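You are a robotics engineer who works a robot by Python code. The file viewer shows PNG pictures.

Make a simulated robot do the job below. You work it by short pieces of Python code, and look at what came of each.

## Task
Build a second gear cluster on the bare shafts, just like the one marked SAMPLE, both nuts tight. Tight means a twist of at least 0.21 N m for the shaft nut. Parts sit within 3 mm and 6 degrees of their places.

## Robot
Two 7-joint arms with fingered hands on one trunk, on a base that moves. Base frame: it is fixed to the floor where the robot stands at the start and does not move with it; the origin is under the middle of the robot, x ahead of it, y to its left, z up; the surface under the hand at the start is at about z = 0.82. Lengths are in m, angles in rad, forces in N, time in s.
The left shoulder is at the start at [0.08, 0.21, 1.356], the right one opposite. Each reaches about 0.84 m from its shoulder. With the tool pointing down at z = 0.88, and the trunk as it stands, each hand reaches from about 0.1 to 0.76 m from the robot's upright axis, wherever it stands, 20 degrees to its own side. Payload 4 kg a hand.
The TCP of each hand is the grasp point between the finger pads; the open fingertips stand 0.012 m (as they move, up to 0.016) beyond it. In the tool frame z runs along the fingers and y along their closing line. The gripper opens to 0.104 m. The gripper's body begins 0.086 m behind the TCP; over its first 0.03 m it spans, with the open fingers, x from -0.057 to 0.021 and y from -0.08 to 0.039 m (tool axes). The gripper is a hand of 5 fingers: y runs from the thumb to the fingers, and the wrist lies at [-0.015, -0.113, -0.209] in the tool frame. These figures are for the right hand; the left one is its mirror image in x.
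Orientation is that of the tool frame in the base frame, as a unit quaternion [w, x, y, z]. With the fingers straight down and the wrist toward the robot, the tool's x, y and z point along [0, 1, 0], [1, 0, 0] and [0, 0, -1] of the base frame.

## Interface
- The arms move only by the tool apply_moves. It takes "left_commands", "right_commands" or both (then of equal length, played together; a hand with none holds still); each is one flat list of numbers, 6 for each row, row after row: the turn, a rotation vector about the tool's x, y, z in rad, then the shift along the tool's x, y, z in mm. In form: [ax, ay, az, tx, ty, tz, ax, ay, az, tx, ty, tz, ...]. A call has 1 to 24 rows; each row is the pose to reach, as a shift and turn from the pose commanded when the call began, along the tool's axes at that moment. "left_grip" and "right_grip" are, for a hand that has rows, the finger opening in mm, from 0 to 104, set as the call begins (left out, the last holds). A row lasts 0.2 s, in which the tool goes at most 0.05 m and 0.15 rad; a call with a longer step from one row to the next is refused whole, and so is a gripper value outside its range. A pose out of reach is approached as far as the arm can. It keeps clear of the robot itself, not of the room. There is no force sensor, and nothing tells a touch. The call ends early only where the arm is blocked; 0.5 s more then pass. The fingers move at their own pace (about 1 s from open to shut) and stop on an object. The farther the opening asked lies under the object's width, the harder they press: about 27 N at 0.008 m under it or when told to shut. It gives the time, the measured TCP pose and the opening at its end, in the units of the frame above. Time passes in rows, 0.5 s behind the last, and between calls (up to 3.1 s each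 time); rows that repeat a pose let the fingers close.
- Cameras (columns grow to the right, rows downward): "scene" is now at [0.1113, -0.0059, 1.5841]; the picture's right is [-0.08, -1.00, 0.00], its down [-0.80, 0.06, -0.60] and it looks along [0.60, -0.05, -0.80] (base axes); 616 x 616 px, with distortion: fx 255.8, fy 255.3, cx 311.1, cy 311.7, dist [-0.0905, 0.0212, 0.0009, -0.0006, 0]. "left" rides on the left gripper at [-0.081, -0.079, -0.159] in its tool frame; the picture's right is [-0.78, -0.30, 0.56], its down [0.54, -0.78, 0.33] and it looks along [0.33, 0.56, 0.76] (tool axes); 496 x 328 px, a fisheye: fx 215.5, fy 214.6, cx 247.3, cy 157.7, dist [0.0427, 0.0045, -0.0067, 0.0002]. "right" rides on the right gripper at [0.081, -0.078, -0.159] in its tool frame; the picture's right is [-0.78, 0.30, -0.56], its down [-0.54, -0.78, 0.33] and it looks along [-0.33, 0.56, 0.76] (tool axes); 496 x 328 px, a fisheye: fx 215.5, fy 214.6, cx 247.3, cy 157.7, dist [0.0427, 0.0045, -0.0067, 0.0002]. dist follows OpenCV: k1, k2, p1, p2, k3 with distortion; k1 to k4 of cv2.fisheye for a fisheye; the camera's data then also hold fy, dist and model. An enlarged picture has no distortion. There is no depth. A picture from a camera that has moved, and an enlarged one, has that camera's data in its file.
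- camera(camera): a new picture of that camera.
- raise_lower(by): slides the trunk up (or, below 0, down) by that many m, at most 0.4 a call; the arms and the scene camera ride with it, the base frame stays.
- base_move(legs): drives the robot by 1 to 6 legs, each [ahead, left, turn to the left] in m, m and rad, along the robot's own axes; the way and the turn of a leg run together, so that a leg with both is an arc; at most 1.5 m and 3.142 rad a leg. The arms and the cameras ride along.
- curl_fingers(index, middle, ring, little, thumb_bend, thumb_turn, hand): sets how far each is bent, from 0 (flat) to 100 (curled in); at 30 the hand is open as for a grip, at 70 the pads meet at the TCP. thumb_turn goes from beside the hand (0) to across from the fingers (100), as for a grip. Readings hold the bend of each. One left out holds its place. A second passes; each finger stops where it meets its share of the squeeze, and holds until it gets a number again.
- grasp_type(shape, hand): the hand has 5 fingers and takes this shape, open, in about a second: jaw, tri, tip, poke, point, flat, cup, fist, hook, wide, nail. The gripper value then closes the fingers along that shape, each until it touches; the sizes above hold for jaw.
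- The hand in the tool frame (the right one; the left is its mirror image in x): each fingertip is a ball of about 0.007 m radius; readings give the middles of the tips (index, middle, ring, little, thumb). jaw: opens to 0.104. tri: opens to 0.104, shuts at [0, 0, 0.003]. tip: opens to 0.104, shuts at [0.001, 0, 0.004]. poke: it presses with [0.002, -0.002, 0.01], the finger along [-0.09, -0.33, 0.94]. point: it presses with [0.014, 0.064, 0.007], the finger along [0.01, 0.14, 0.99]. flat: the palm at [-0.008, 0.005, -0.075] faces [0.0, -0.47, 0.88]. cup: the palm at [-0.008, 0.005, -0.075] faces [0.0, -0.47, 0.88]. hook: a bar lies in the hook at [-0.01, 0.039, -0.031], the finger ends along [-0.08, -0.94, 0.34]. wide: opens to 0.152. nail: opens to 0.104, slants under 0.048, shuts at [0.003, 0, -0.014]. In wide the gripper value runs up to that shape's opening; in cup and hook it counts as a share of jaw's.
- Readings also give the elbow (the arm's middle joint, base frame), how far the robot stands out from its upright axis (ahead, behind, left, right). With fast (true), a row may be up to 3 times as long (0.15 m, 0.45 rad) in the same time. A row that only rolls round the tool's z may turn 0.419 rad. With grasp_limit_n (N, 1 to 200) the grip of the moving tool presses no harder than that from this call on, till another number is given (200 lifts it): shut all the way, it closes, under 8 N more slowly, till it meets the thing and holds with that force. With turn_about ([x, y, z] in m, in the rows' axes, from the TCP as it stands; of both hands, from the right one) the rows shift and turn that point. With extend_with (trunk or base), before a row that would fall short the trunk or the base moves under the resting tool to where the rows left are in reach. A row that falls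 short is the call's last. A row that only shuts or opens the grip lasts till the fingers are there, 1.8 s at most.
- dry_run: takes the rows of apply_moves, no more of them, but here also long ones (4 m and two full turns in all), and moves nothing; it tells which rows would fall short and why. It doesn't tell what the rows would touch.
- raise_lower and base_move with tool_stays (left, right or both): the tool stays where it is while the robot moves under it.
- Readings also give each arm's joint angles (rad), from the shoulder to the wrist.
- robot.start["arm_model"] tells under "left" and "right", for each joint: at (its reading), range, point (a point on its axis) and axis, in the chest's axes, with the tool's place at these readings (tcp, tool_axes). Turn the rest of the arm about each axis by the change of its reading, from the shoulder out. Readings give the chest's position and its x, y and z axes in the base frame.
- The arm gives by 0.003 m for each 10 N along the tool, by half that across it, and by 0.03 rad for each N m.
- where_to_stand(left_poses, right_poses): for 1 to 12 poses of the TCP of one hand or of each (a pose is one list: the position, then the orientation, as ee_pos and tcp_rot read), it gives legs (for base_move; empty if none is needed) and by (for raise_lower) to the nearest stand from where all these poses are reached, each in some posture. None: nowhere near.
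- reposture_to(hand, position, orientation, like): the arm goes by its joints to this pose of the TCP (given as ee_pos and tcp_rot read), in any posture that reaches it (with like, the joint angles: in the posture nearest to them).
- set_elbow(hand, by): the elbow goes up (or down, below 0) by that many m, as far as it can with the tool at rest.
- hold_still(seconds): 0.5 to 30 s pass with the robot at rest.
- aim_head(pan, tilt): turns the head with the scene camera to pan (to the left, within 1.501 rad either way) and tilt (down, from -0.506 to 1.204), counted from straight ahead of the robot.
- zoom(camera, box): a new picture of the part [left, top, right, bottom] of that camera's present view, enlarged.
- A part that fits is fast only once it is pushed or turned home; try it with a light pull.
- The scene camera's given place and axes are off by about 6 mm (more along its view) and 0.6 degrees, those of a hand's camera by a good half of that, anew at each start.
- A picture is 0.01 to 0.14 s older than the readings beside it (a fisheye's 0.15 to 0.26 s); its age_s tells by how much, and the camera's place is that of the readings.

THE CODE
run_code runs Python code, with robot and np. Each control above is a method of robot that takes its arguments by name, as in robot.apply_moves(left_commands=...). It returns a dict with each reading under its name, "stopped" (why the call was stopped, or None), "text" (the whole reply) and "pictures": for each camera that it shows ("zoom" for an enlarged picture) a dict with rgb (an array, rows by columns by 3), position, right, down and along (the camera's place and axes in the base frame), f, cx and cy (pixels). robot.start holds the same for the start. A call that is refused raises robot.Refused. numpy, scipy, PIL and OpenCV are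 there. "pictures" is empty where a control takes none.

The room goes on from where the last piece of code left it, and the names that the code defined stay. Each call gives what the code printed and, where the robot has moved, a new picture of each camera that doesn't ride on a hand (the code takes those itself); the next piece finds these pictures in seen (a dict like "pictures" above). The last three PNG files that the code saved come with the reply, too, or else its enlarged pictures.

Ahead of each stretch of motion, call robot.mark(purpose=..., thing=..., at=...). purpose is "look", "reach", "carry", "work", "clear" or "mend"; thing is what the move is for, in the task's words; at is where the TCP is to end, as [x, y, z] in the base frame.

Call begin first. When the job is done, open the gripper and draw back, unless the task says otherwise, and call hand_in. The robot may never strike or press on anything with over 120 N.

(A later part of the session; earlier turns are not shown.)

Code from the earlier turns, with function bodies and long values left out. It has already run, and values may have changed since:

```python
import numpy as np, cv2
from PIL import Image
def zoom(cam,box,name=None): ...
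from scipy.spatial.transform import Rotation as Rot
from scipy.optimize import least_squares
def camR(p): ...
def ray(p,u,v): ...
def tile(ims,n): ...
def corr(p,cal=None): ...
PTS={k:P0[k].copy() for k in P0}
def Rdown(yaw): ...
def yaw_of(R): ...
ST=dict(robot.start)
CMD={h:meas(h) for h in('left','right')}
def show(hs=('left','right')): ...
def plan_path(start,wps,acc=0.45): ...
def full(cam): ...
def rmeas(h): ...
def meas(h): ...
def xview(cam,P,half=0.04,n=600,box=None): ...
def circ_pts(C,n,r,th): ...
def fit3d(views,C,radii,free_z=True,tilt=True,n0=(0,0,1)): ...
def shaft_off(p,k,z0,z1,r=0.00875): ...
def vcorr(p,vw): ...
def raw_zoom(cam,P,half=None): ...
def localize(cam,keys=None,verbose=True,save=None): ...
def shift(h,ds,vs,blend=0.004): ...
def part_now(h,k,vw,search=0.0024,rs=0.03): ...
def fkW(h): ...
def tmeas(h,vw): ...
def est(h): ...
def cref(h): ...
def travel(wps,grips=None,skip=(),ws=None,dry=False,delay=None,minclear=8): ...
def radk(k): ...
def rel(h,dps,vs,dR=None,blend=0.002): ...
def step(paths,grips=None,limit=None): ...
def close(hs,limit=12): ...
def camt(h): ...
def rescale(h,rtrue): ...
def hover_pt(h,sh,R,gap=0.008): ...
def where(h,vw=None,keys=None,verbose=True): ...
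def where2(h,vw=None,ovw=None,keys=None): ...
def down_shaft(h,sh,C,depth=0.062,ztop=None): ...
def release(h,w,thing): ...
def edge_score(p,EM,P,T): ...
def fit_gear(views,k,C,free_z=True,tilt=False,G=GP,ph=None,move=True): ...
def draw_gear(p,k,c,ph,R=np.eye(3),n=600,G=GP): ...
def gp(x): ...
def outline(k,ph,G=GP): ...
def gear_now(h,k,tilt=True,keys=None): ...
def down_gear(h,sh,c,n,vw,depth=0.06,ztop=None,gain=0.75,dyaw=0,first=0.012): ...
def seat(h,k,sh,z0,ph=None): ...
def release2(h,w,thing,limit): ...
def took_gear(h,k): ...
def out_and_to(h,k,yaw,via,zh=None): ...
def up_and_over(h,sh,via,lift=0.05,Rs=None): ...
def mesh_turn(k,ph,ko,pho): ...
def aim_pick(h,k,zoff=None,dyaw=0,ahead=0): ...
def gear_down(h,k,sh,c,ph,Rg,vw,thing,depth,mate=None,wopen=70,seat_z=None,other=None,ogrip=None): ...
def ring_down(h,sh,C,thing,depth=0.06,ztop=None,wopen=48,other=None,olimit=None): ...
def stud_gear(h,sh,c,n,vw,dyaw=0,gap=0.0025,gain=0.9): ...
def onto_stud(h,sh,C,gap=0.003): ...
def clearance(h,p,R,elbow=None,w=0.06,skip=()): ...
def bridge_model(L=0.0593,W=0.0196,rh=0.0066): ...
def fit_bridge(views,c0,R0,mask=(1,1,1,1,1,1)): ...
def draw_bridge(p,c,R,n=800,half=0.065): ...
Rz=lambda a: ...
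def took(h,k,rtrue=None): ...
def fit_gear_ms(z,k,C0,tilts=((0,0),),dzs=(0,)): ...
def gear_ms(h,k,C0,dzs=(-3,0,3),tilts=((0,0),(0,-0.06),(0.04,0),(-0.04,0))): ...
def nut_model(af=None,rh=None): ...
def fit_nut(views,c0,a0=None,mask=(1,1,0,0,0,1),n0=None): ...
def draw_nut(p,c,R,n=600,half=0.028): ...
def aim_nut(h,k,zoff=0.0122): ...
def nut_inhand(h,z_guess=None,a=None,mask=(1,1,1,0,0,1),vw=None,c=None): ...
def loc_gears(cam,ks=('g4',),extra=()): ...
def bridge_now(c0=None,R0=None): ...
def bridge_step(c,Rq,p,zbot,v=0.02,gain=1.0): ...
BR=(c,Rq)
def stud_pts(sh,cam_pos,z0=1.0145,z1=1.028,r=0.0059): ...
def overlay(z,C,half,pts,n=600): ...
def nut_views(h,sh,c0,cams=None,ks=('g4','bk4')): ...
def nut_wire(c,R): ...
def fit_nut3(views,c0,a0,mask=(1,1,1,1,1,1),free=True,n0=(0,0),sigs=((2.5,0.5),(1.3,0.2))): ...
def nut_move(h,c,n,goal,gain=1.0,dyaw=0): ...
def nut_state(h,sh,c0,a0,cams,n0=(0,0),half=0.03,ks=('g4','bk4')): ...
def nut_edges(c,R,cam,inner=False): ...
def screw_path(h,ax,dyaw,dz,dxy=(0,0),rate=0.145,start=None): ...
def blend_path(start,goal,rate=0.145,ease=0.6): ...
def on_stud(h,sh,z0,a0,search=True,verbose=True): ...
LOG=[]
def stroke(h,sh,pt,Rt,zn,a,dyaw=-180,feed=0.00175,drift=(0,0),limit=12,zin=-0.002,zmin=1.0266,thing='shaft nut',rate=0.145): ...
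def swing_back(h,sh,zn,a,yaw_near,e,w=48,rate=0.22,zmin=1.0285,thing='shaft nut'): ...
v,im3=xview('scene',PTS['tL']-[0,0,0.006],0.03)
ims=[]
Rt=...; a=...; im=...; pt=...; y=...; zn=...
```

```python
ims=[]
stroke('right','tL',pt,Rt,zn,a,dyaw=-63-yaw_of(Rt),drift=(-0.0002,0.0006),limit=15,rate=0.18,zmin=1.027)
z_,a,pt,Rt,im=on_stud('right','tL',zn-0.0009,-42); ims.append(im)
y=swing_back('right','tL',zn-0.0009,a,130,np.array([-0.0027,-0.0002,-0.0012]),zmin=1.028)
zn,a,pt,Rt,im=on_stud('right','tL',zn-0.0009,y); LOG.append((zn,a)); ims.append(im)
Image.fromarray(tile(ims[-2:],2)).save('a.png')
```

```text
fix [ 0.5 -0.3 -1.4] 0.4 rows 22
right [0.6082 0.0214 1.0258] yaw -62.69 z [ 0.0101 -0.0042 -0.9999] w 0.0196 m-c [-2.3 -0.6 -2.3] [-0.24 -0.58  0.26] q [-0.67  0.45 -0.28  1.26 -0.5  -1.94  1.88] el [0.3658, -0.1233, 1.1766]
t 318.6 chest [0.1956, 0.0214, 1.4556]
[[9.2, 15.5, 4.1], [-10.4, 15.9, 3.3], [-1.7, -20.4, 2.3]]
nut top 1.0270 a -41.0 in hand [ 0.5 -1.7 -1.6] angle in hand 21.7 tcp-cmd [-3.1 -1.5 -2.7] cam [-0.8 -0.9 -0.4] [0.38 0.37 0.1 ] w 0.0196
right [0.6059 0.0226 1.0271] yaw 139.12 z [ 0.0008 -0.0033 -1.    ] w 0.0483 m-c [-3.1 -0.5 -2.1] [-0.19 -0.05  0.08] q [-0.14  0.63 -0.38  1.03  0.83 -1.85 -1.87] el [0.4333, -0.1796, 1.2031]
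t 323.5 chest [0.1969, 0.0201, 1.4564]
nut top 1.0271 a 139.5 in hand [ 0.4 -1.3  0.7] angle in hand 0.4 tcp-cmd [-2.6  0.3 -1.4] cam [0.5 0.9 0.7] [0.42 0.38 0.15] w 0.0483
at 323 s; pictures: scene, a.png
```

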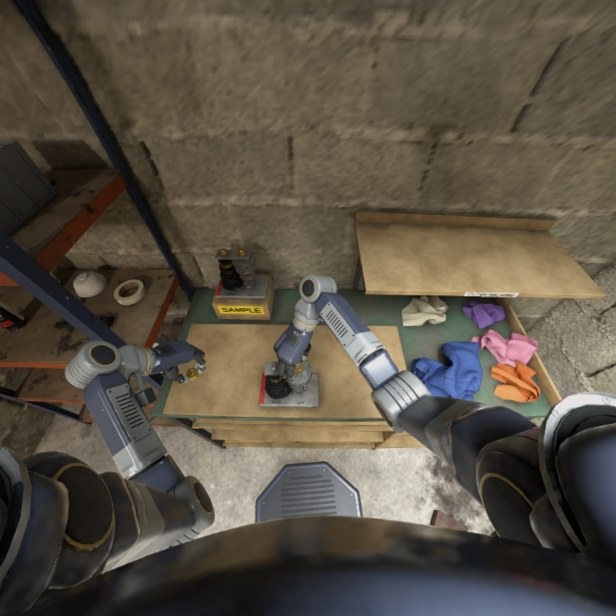

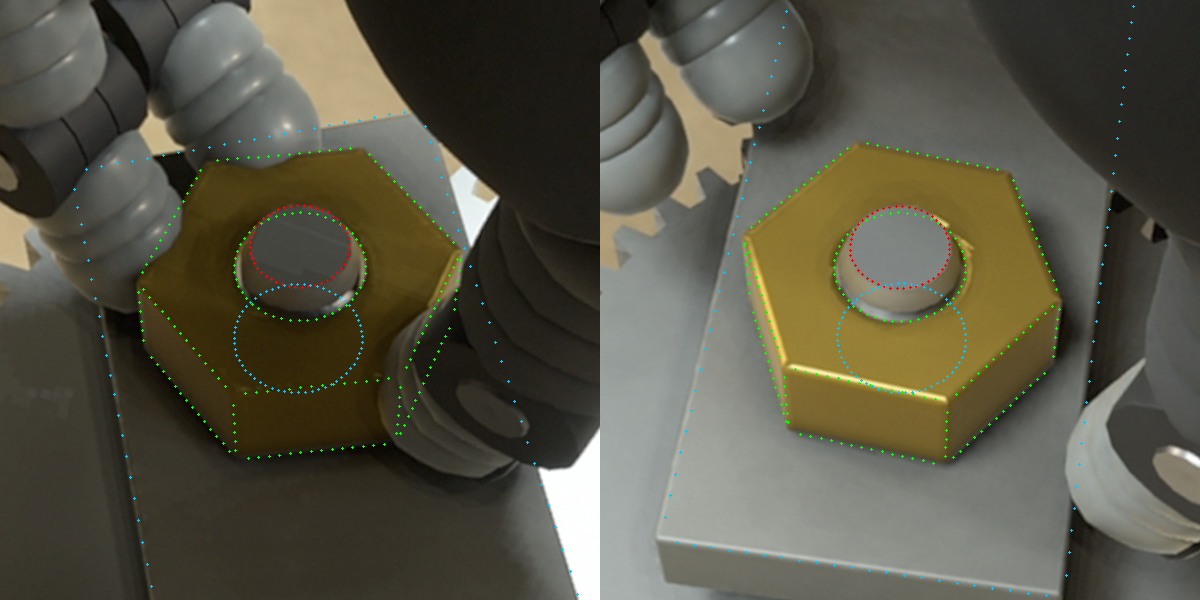

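```python
a_start=a
stroke('right','tL',pt,Rt,zn,a,dyaw=-80,drift=(-0.0002,0.0003),limit=200,rate=0.15,zmin=1.0268)
zn,a,pt,Rt,im=on_stud('right','tL',zn-0.0004,a-65); print('turned',a_start-a)
v,im2=xview('left',PTS['tL']-[0,0,0.008],0.03)
Image.fromarray(tile([im,im2],2)).save('a.png')
```

```text
fix [ 0.  -0.4 -0.8] 0.4 rows 12
right [0.6073 0.0232 1.0254] yaw 59.16 z [ 0.0022 -0.0042 -1.    ] w 0.0188 m-c [-2.8  0.1 -2.8] [-0.24 -0.13 -0.14] q [-0.16  0.13 -0.22  1.65  0.42 -1.25 -0.67] el [0.2937, -0.1939, 1.1571]
t 326.2 chest [0.1964, 0.0203, 1.4565]
[[8.7, 17.1, 4.3], [-10.1, 16.4, 2.9], [1.6, -19.0, 2.6]]
nut top 1.0272 a 75.9 in hand [ 1.2 -0.3 -1. ] angle in hand 16.7 tcp-cmd [-1.8 -1.1 -2. ] cam [ 1.  -1.2  0.8] [0.32 0.38 0.1 ] w 0.0188
turned 63.62200204880209
at 326 s; pictures: scene, a.png
```

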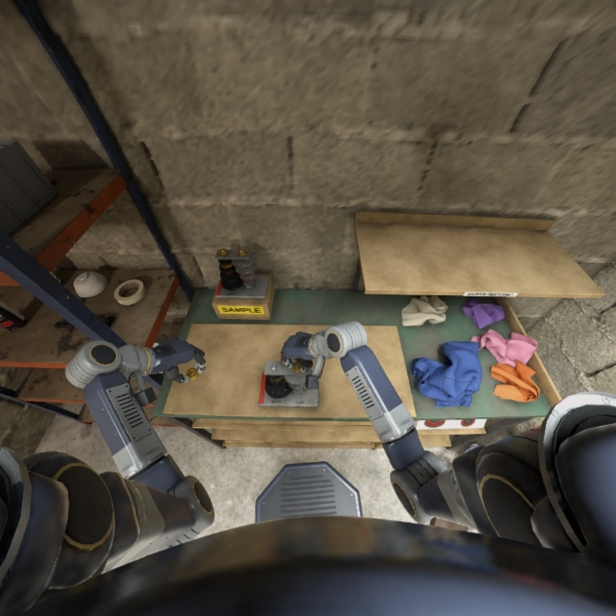

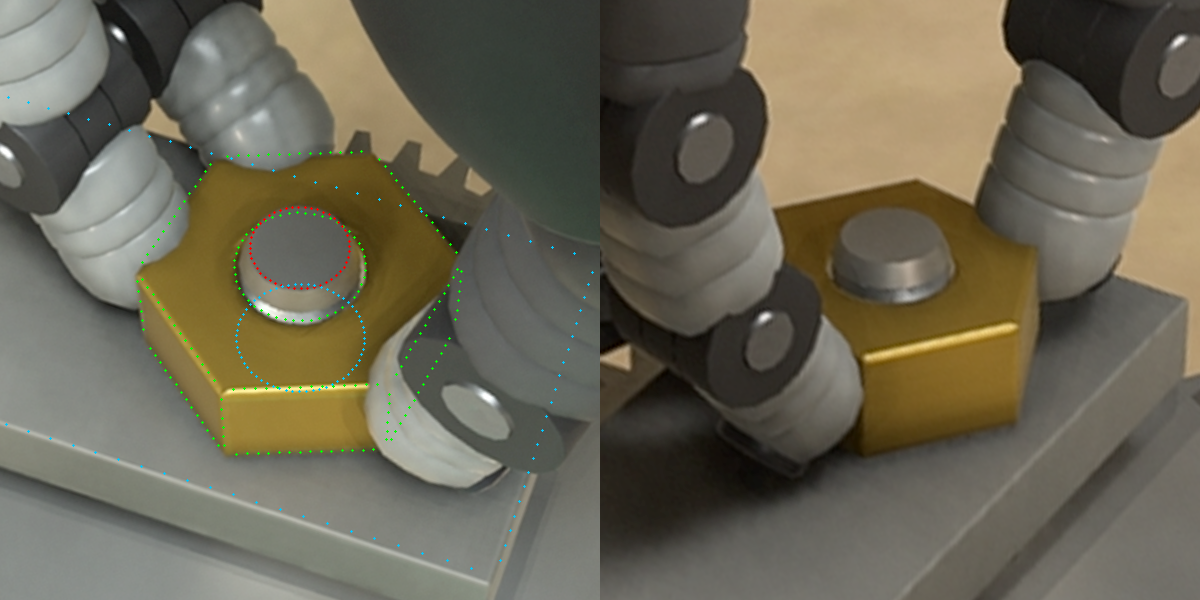

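```python
def turn_more(h,sh,dyaw,pt,dz=0.0,thing='shaft nut',rate=0.12,dxy=(0,0)):
    e=pt-CMD[h][0]; path=screw_path(h,PTS[sh]-e,dyaw,dz,dxy,rate)
    robot.mark(purpose='work',thing=thing,at=path[-1][0].tolist()); step({h:path}); show([h])
    print(np.round(np.array(ST[h+'_fingertips'])[[0,1,4]]*1000,1).tolist())
a0=a
turn_more('right','tL',-40,pt,0.0003)
zn,a,pt,Rt,im=on_stud('right','tL',zn-0.0004,a-20); print('turned',a0-a)
v,im2=xview('left',PTS['tL']-[0,0,0.008],0.03)
Image.fromarray(tile([im,im2],2)).save('a.png')
```

```text
right [0.6091 0.0219 1.0263] yaw 19.10 z [ 0.0008 -0.0035 -1.    ] w 0.0186 m-c [-0.5 -0.5 -2.3] [-0.2  -0.05 -0.21] q [-0.31  0.04 -0.31  1.74 -0.18 -1.15  0.31] el [0.2702, -0.2008, 1.1562]
t 327.9 chest [0.1965, 0.0208, 1.4565]
[[8.7, 17.1, 4.3], [-10.1, 16.4, 2.9], [-0.1, -18.1, 2.6]]
nut top 1.0269 a 36.5 in hand [ 0.8 -0.4 -0.6] angle in hand 17.4 tcp-cmd [-1.9 -0.7 -2.2] cam [-1.3 -0.2  0. ] [0.36 0.46 0.09] w 0.0186
turned 39.34609044314264
at 328 s; pictures: scene, a.png
```

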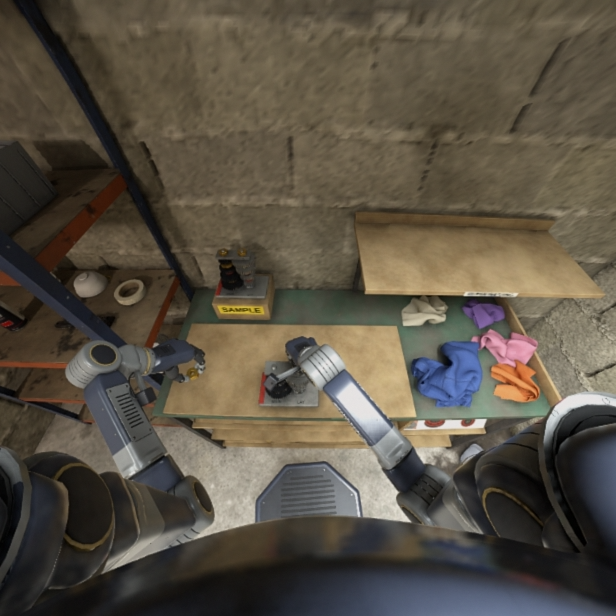

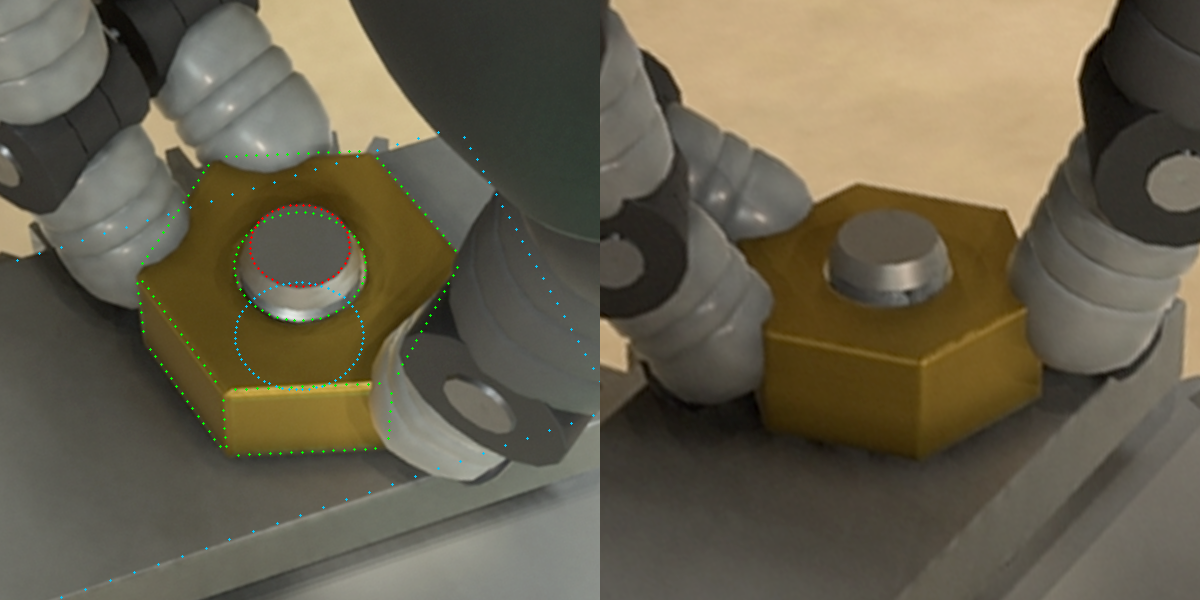

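```python
ims=[]
for i in range(2):
    a0=a; turn_more('right','tL',-41,pt,0.0)
    zn,a,pt,Rt,im=on_stud('right','tL',zn-0.0002,a-20); print('turned',a0-a)
    v,im2=xview('left',PTS['tL']-[0,0,0.008],0.03); ims=[im,im2]
    if a0-a<36: break
Image.fromarray(tile(ims,2)).save('a.png')
```

```text
right [0.6083 0.0232 1.0256] yaw -21.64 z [-0.0001 -0.0025 -1.    ] w 0.0186 m-c [-0.7  1.1 -3. ] [-0.14  0.    0.05] q [-0.5   0.2  -0.39  1.58 -0.54 -1.55  1.22] el [0.3112, -0.1787, 1.1592]
t 329.5 chest [0.1965, 0.0213, 1.4564]
[[9.0, 15.7, 4.2], [-10.1, 16.4, 2.9], [-2.4, -19.1, 1.6]]
nut top 1.0268 a -0.7 in hand [-0.3  0.  -0. ] angle in hand 21.0 tcp-cmd [-1.9  0.5 -1.8] cam [-1.2 -0.7  1.2] [0.36 0.37 0.08] w 0.0186
turned 37.20816501693584
right [0.6094 0.0227 1.0264] yaw -62.35 z [ 0.0032 -0.0058 -1.    ] w 0.0183 m-c [ 0.2  0.7 -2.1] [-0.33 -0.18  0.34] q [-0.67  0.46 -0.29  1.25 -0.5  -1.94  1.87] el [0.3665, -0.1247, 1.1793]
t 331.1 chest [0.1981, 0.022, 1.4567]
[[9.0, 15.4, 3.9], [-8.7, 16.9, 3.2], [-4.5, -19.4, 2.0]]
nut top 1.0262 a -34.3 in hand [-0.8 -0.5 -0.8] angle in hand 28.0 tcp-cmd [-1.2  0.2 -3.1] cam [-1.4 -0.5 -1. ] [0.34 0.35 0.1 ] w 0.0183
turned 33.643964626411766
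at 331 s; pictures: scene, a.png
```

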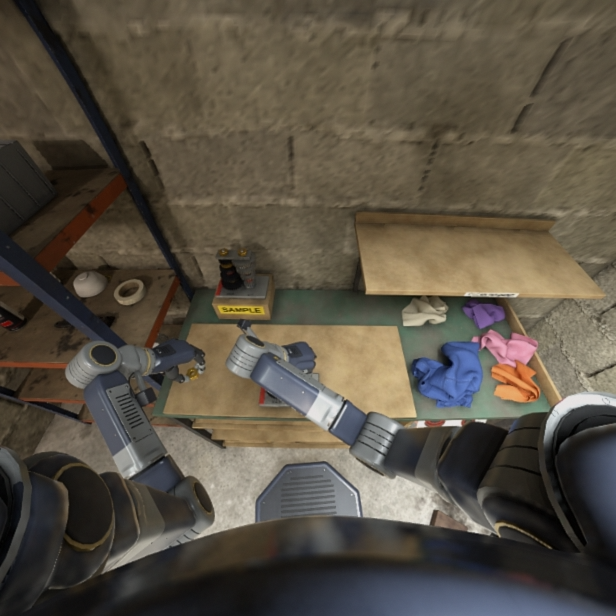

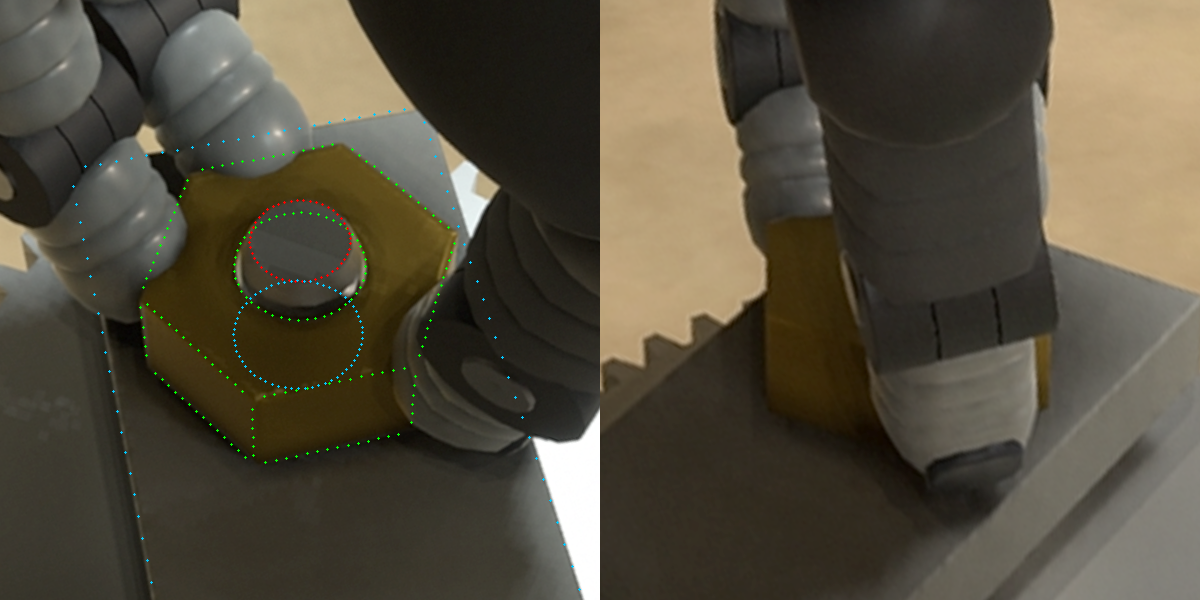

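```python
y=swing_back('right','tL',zn,a,86,np.array([-0.0022,-0.0002,-0.0018]),zmin=1.0275)
zn,a,pt,Rt,im=on_stud('right','tL',zn,y); LOG.append((zn,a)); ims=[im]
v,im2=xview('left',PTS['tL']-[0,0,0.008],0.03); ims.append(im2)
a0=a
stroke('right','tL',pt,Rt,zn,a,dyaw=-45,feed=0,drift=(-0.0002,0.0),limit=200,rate=0.12,zmin=1.0266)
zn,a,pt,Rt,im=on_stud('right','tL',zn,a-20); print('turned',a0-a); ims.append(im)
Image.fromarray(tile(ims,3)).save('a.png')
```

```text
right [0.6064 0.0236 1.0289] yaw 85.81 z [ 0.0035 -0.0038 -1.    ] w 0.048 m-c [-3.   0.1 -0.4] [-0.22 -0.2   0.13] q [-0.11  0.28 -0.23  1.49  0.65 -1.48 -1.13] el [0.3361, -0.1895, 1.1613]
t 335.1 chest [0.1971, 0.0204, 1.4552]
nut top 1.0263 a 88.2 in hand [-0.1 -0.8  1.6] angle in hand 2.4 tcp-cmd [-2.3 -0.4 -1.5] cam [ 0.7 -0.5 -1.1] [0.38 0.37 0.08] w 0.048
fix [ 0.  0. -1.] 2.4 rows 9
right [0.6062 0.024  1.0268] yaw 42.42 z [-0.0035 -0.0008 -1.    ] w 0.0215 m-c [-3.5  0.7 -1.5] [-0.04  0.2   0.05] q [-0.22  0.06 -0.25  1.72  0.2  -1.16 -0.3 ] el [0.2723, -0.1979, 1.1567]
t 337.4 chest [0.1963, 0.0204, 1.4559]
[[10.4, 16.9, 3.9], [-10.5, 16.0, 2.7], [-6.5, -17.3, 3.0]]
nut top 1.0268 a 81.6 in hand [-0.2  0.5  0.1] angle in hand -20.8 tcp-cmd [-3.1 -1.2 -1.4] cam [ 0.4 -1.9  0.1] [0.35 0.42 0.09] w 0.0215
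turned 6.650367605253535
at 337 s; pictures: scene, a.png
```

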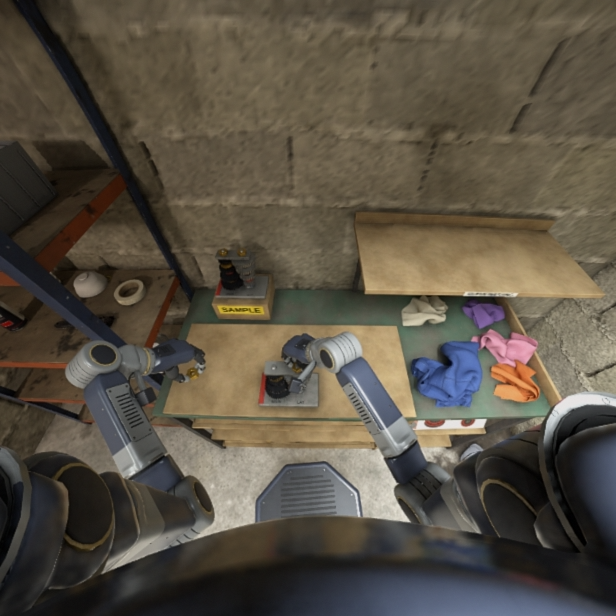

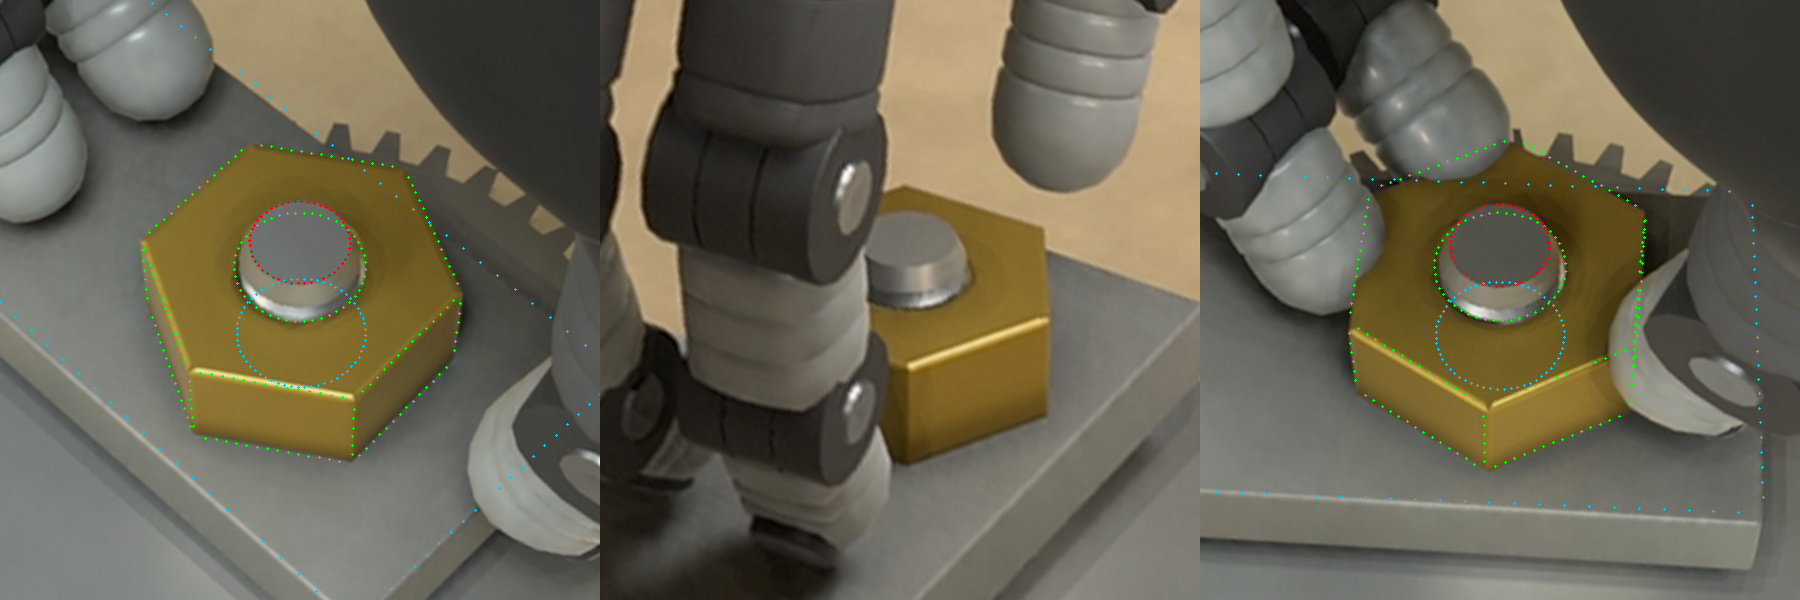

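```python
a0=a; turn_more('right','tL',-20,pt,0.0,rate=0.09)
zn,a,pt,Rt,im=on_stud('right','tL',1.0263,a-5); print('turned',a0-a, 'bend',ST['right_bend'])
print('yaw err',yaw_of(meas('right')[1])-yaw_of(CMD['right'][1]),yaw_of(rmeas('right')[1])-yaw_of(CMD['right'][1]))
v,im2=xview('left',PTS['tL']-[0,0,0.008],0.03)
Image.fromarray(tile([im,im2],2)).save('a.png')
```

```text
right [0.606  0.0234 1.0269] yaw 23.18 z [ 0.0005 -0.0017 -1.    ] w 0.0195 m-c [-3.7 -0.  -1.4] [-0.1  -0.03  0.81] q [-0.3   0.04 -0.3   1.74 -0.12 -1.14  0.21] el [0.2668, -0.2001, 1.1583]
t 338.7 chest [0.1957, 0.0192, 1.4553]
[[9.6, 15.7, 3.3], [-8.4, 17.9, 3.4], [-7.8, -17.6, 2.5]]
nut top 1.0267 a 72.0 in hand [-0.8  0.7  0.6] angle in hand -11.1 tcp-cmd [-3.6 -0.7 -1. ] cam [ 0.1 -0.6  0.4] [0.35 0.43 0.08] w 0.0195
turned 9.54100625830877 bend [63.0, 62.0, 100.0, 100.0, 62.0, 100.0]
yaw err 0.8072876242311011 0.886370229802548
at 339 s; pictures: scene, a.png
```

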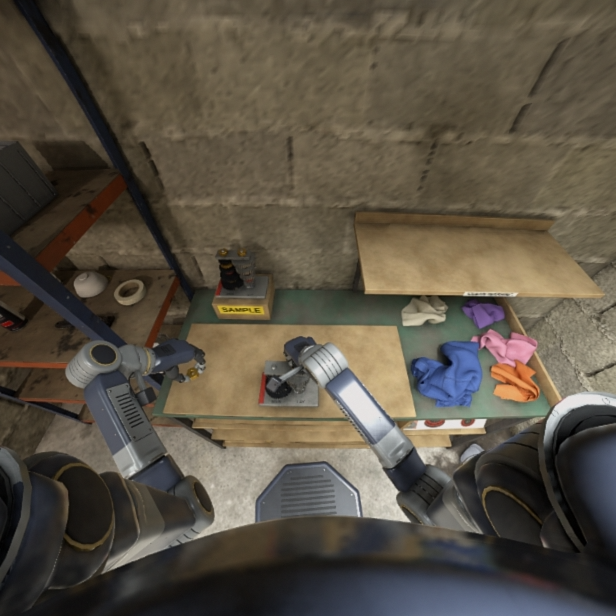

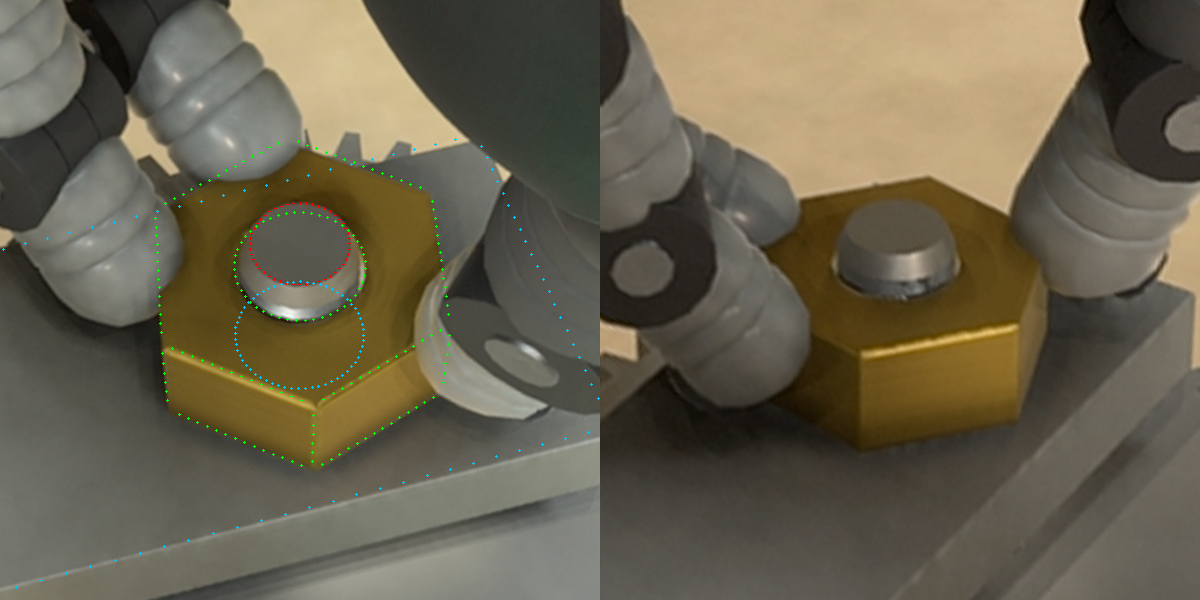

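```python
def yawerr(h): return round(yaw_of(meas(h)[1])-yaw_of(CMD[h][1]),2),round(yaw_of(rmeas(h)[1])-yaw_of(CMD[h][1]),2)
a0=a; turn_more('right','tL',-18,pt,0.0,rate=0.09)
zn,a,pt,Rt,im=on_stud('right','tL',1.0263,a-5); print('turned',a0-a, 'bend',ST['right_bend'])
print('yaw err',yawerr('right'))
v,im2=xview('left',PTS['tL']-[0,0,0.008],0.03)
Image.fromarray(tile([im,im2],2)).save('a.png')
```

```text
right [0.6138 0.0267 1.0323] yaw 4.40 z [ 0.0183  0.0063 -0.9998] w 0.0111 m-c [3.9 3.  4. ] [ 0.36 -1.05  0.03] q [-0.38  0.08 -0.36  1.71 -0.38 -1.25  0.69] el [0.2786, -0.197, 1.1538]
t 340.0 chest [0.1985, 0.022, 1.456]
[[6.9, 10.0, 2.2], [-9.8, 10.9, 1.9], [11.3, 4.7, -4.2]]
nut top 1.0270 a 74.1 in hand [-3.1 -7.6  5.7] angle in hand 9.7 tcp-cmd [4.4 2.2 4.6] cam [ 0.5 -0.8  0.6] [0.27 0.13 0.1 ] w 0.0111
turned -2.0254821635624154 bend [69.0, 68.0, 100.0, 100.0, 73.0, 97.0]
yaw err (np.float64(0.03), np.float64(0.09))
at 344 s; pictures: scene, a.png
```

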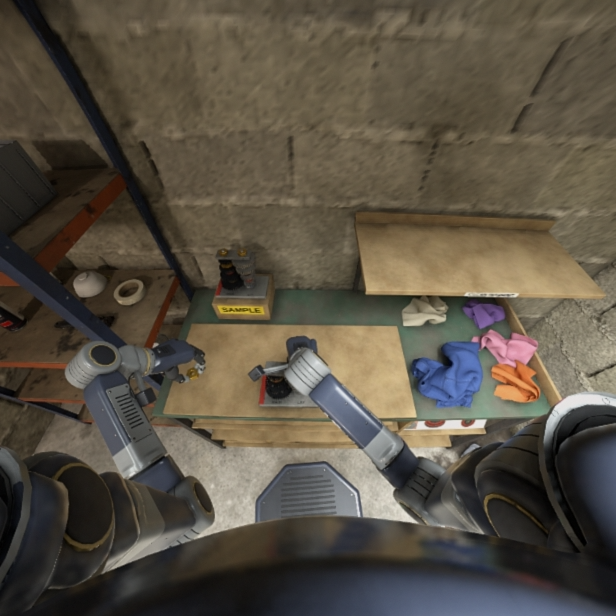

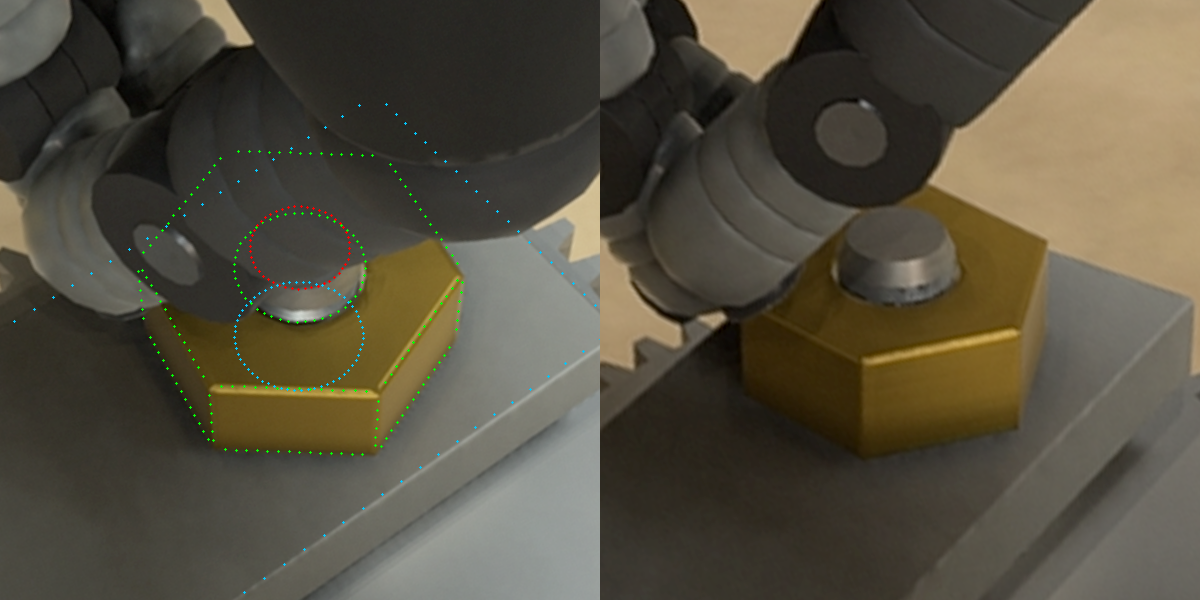

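```python
import os,glob
print(os.getcwd()); fs=sorted(glob.glob('*.png'),key=os.path.getmtime); print(len(fs),fs[-30:])
im=Image.open(fs[-3]); print(im.size,im.info)
```

```text
/workdir/runs/start0
16 ['samp.png', 'board.png', 'mid.png', 'l.png', 'r.png', 'hands.png', 's2.png', 's3.png', 's2b.png', 's3b.png', 'Lmid.png', 'Rmid.png', 'tv.png', 'c.png', 'b.png', 'a.png']
(1200, 300) {}
at 344 s; pictures: none, as the robot has not moved
```

```python
p,R=CMD['right']; e=np.array([-0.0019,-0.0004,-0.0018]); y=16.0
goal=np.r_[PTS['tL'][:2],1.0268]+Rdown(y)@np.array([0,0.0010,0])-e
Rg=Rdown(y)@Rot.from_rotvec([-0.02,0,0]).as_matrix()
up=p+[0.001,0.0005,0.015]
path=[(up,R),(up,R),(up,R)]+plan_path((up,R),[(goal+[0,0,0.011],Rg,0.05,0.003),(goal,Rg,0.03)])
robot.mark(purpose='mend',thing='shaft nut',at=goal.tolist())
step({'right':path},{'right':48}); show(['right'])
zn,a,pt,Rt,im=on_stud('right','tL',1.0263,13); print('yaw err',yawerr('right'))
v,im2=xview('left',PTS['tL']-[0,0,0.008],0.03)
Image.fromarray(tile([im,im2],2)).save('a.png')
Image.fromarray(cv2.resize(full('right')['rgb'],None,fx=2,fy=2)).save('b.png')
```

```text
right [0.6086 0.0229 1.0241] yaw 15.83 z [ 0.0165 -0.0007 -0.9999] w 0.0481 m-c [-1.3 -0.  -4.5] [-0.35  0.16 -0.18] q [-0.33  0.04 -0.32  1.74 -0.24 -1.15  0.4 ] el [0.2688, -0.2023, 1.1552]
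t 347.7 chest [0.1973, 0.02, 1.4571]
nut top 1.0267 a 15.0 in hand [ 1.6 -1.5 -1.5] angle in hand -0.9 tcp-cmd [-0.9 -1.8 -3.4] cam [ 0.4 -1.7  1.1] [0.39 0.47 0.11] w 0.0481
yaw err (np.float64(-0.17), np.float64(-0.15))
at 348 s; pictures: scene, a.png, b.png
```

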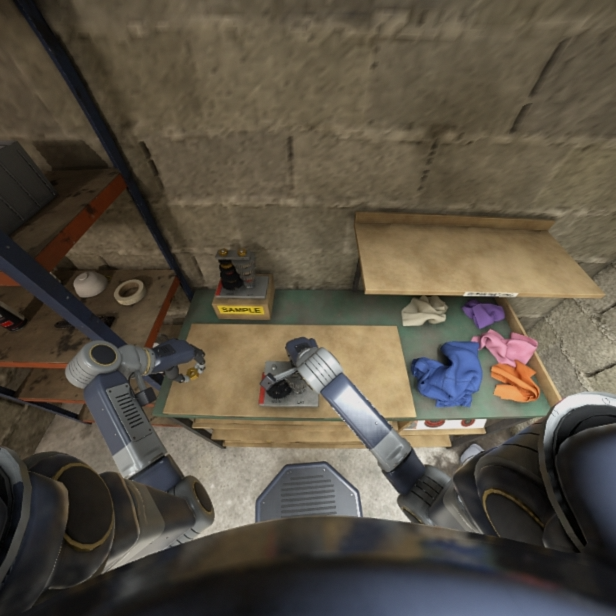

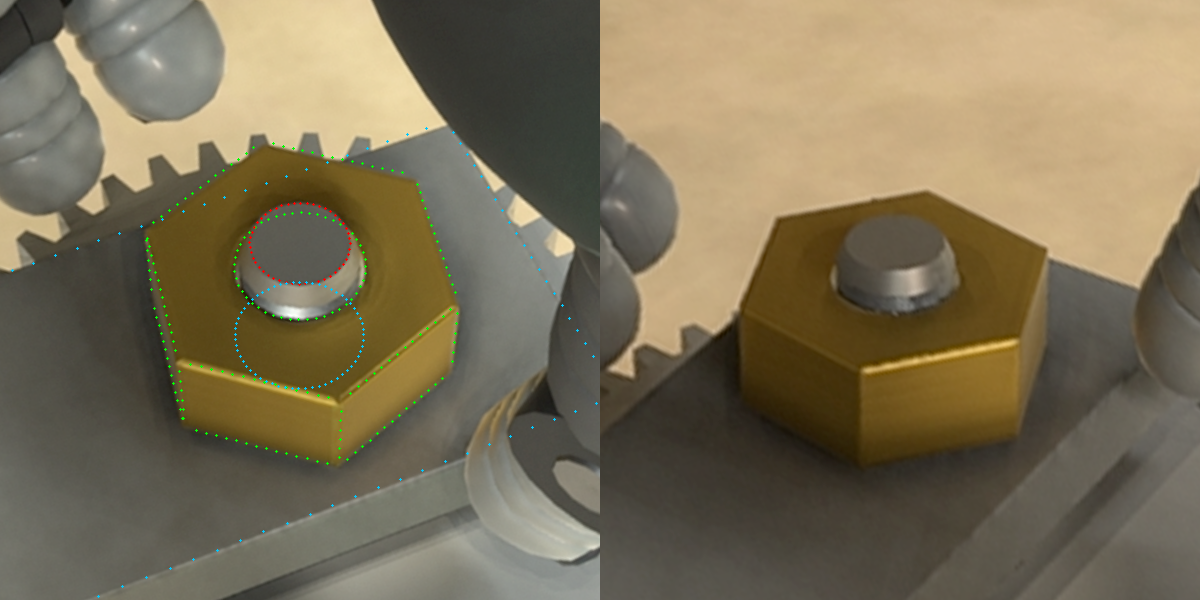

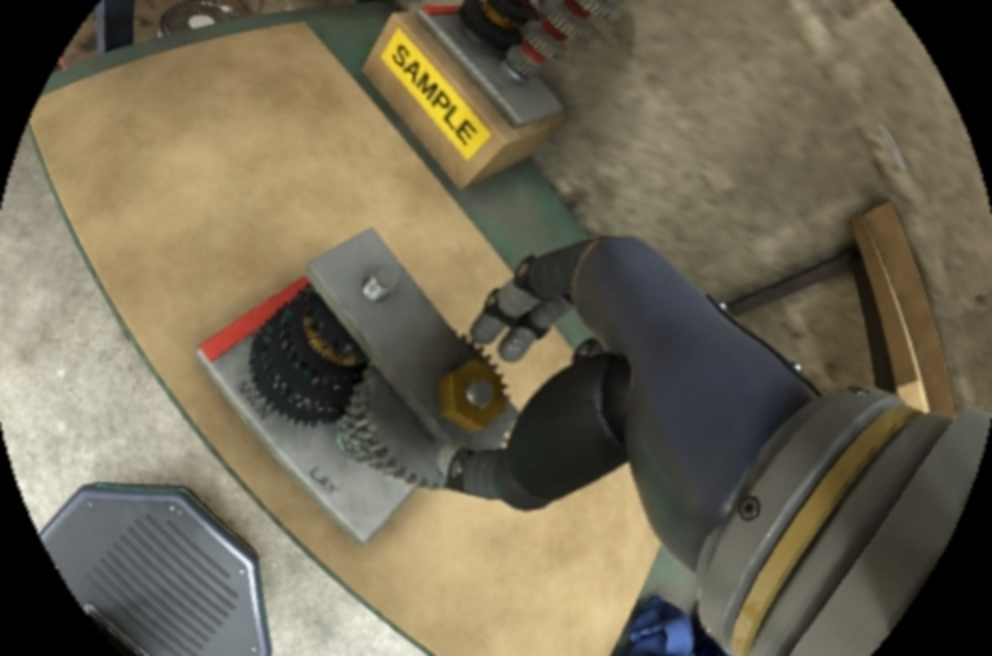

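```python
def snap(h):
    out=[]
    for x in range(20,400,95):
        for y in (0,76,152,228):
            z=zoom(h,[x,y,x+100,y+100]); z['cam']=h; out.append(corr(z))
    return out
def scene_depth(o,d):
    """rough range along a ray; None on the cluster's gears"""
    def hit(z): return (z-o[2])/d[2] if d[2]<-1e-3 else 9
    t=hit(1.0142); q=BR[1].T@(o+t*d-BR[0])
    if t<9 and abs(q[0])<0.019 and abs(q[1])<0.058: return t
    for z in np.arange(0.86,1.04,0.01):
        q=o+hit(z)*d
        if min(np.linalg.norm(q[:2]-PTS[k][:2]) for k in('tM','tL'))<0.053: return None
    t=hit(0.835); q=o+t*d
    if not(q[0]>0.50 and -0.75<q[1]<0.45): t=hit(0.1)
    if d[0]>0: t=min(t,(1.08-o[0])/d[0])
    return min(t,2.0)
def rel_rot(A,B):
    """turn (deg, base axes) and shift (mm) of the camera from picture set A to B"""
    X=[];D=[]; o=A[0]['position']; Q=camR(A[0]); 
    for za,zb in zip(A,B):
        g=[cv2.GaussianBlur(cv2.cvtColor(z['rgb'],cv2.COLOR_RGB2GRAY).astype(np.float32),(0,0),1.5) for z in(za,zb)]
        g=[np.clip(128+300*(np.log(x+15)-cv2.GaussianBlur(np.log(x+15),(0,0),20)),0,255).astype(np.uint8) for x in g]
        f=cv2.goodFeaturesToTrack(g[0],40,0.04,28,blockSize=15)
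        if f is None: continue
        kw=dict(winSize=(41,41),maxLevel=3,criteria=(3,40,0.003)); f2,s1,_=cv2.calcOpticalFlowPyrLK(g[0],g[1],f,None,**kw); f3,s2,_=cv2.calcOpticalFlowPyrLK(g[1],g[0],f2,None,**kw)
        zb2={**zb,**{k:za[k] for k in('position','right','down','along')}}
        for u,v,w,k in zip(f[:,0],f2[:,0],f3[:,0],s1[:,0]*s2[:,0]):
            if not k or np.linalg.norm(u-w)>0.3 or min(*u,*v)<25 or max(*u,*v)>g[0].shape[0]-25: continue
            if za['rgb'][int(u[1])-20:int(u[1])+20,int(u[0])-20:int(u[0])+20].max(2).min()<6: continue
            d=ray(za,*u); t=scene_depth(o,d)
            if t is None or np.linalg.norm(u-v)<0.25: continue
            X.append(o+t*d); D.append(ray(zb2,*v))
    X=np.array(X);D=np.array(D)
    def res(x,i):
        v=Rot.from_rotvec(x[:3]).inv().apply(X[i]-o-x[3:]); return np.cross(v/np.linalg.norm(v,axis=1)[:,None],D[i])
    rng=np.random.default_rng(0); al=np.arange(len(X)); best=None
    for it in range(150):
        i=rng.choice(len(X),4,replace=False); x=least_squares(lambda x:res(x,i).ravel(),np.zeros(6),x_scale=0.001,max_nfev=6).x
        m=np.linalg.norm(res(x,al),axis=1)<0.0006
        if best is None or m.sum()>best[0].sum(): best=(m,x)
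    m,x=best
    for it in range(3):
        s=least_squares(lambda x:res(x,al[m]).ravel(),x,x_scale=0.001); x=s.x; m=np.linalg.norm(res(x,al),axis=1)<0.0006
    sd=np.sqrt(np.diag(np.linalg.inv(s.jac.T@s.jac))*np.mean(s.fun**2)*1.5)
    print('turn deg',np.degrees(x[:3]).round(3),'+-',np.degrees(sd[2]).round(3),'cam shift mm',(x[3:]*1000).round(2),'inliers',m.sum(),'of',len(X))
    return x
a0=a
stroke('right','tL',pt,Rt,1.0263,a,dyaw=-42,feed=0,drift=(0.0,0.0),limit=200,rate=0.1,zmin=1.0262)
zn,a,pt,Rt,im=on_stud('right','tL',1.0263,a-3); print('turned',a0-a,'yaw err',yawerr('right'))
SA=snap('right')
v,im2=xview('left',PTS['tL']-[0,0,0.008],0.03)
Image.fromarray(tile([im,im2],2)).save('a.png')
```

```text
fix [-0.8  1.1  0.8] -0.9 rows 10
right [0.6069 0.025  1.0272] yaw -26.11 z [ 0.0154 -0.0133 -0.9998] w 0.0188 m-c [-2.   1.7 -2.4] [-0.26  0.14  0.49] q [-0.52  0.23 -0.4   1.55 -0.57 -1.61  1.31] el [0.3212, -0.1743, 1.1581]
t 350.2 chest [0.1972, 0.0221, 1.4562]
[[9.5, 15.1, 2.6], [-8.1, 17.7, 3.4], [-6.7, -17.9, 1.9]]
nut top 1.0266 a 12.5 in hand [-1.4  0.7  1.3] angle in hand -21.4 tcp-cmd [-1.8  0.6 -1.7] cam [ 0.2 -1.1  0.7] [0.33 0.39 0.1 ] w 0.0188
turned 2.496597562235852 yaw err (np.float64(0.5), np.float64(0.62))
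at 350 s; pictures: scene, a.png
```

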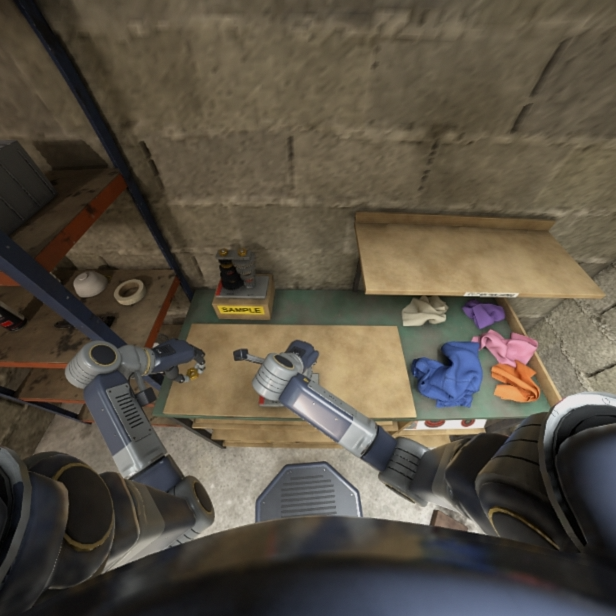

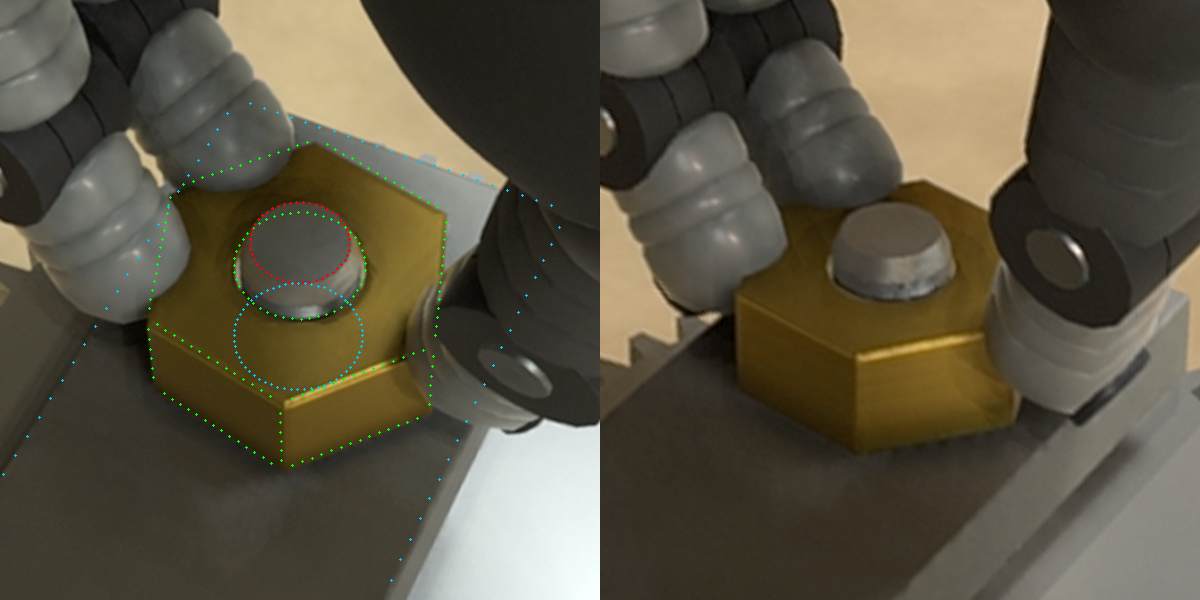

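```python
release('right',48,'shaft nut'); show(['right']); print('yaw err',yawerr('right'))
SB=snap('right'); x=rel_rot(SA,SB); print('twist N m %.2f'%(-x[2]/0.03))
SB2=snap('right')
zn,a,pt,Rt,im=on_stud('right','tL',1.0263,a)
v,im2=xview('left',PTS['tL']-[0,0,0.008],0.03)
Image.fromarray(tile([im,im2],2)).save('a.png')
x=rel_rot(SA,SB2)
```

```text
opened 0.0477
right [0.6071 0.0236 1.0281] yaw -26.65 z [ 0.0145 -0.014  -0.9998] w 0.0477 m-c [-1.7  0.3 -1.5] [-0.29  0.19 -0.05] q [-0.52  0.23 -0.4   1.55 -0.56 -1.62  1.31] el [0.3212, -0.1725, 1.1602]
t 351.7 chest [0.1968, 0.0198, 1.4571]
yaw err (np.float64(-0.04), np.float64(0.11))
turn deg [-0.01   0.093 -0.519] +- 0.002 cam shift mm [ 0.97 -0.82  1.86] inliers 113 of 174
twist N m 0.30
nut top 1.0264 a 13.9 in hand [ 0.3 -0.2  1.8] angle in hand -19.4 tcp-cmd [-1.8 -1.3 -1.4] cam [-0.1 -1.6  0.1] [0.41 0.35 0.11] w 0.0477
turn deg [-0.016  0.083 -0.522] +- 0.002 cam shift mm [ 0.87 -0.73  1.75] inliers 115 of 173
at 352 s; pictures: scene, a.png
```

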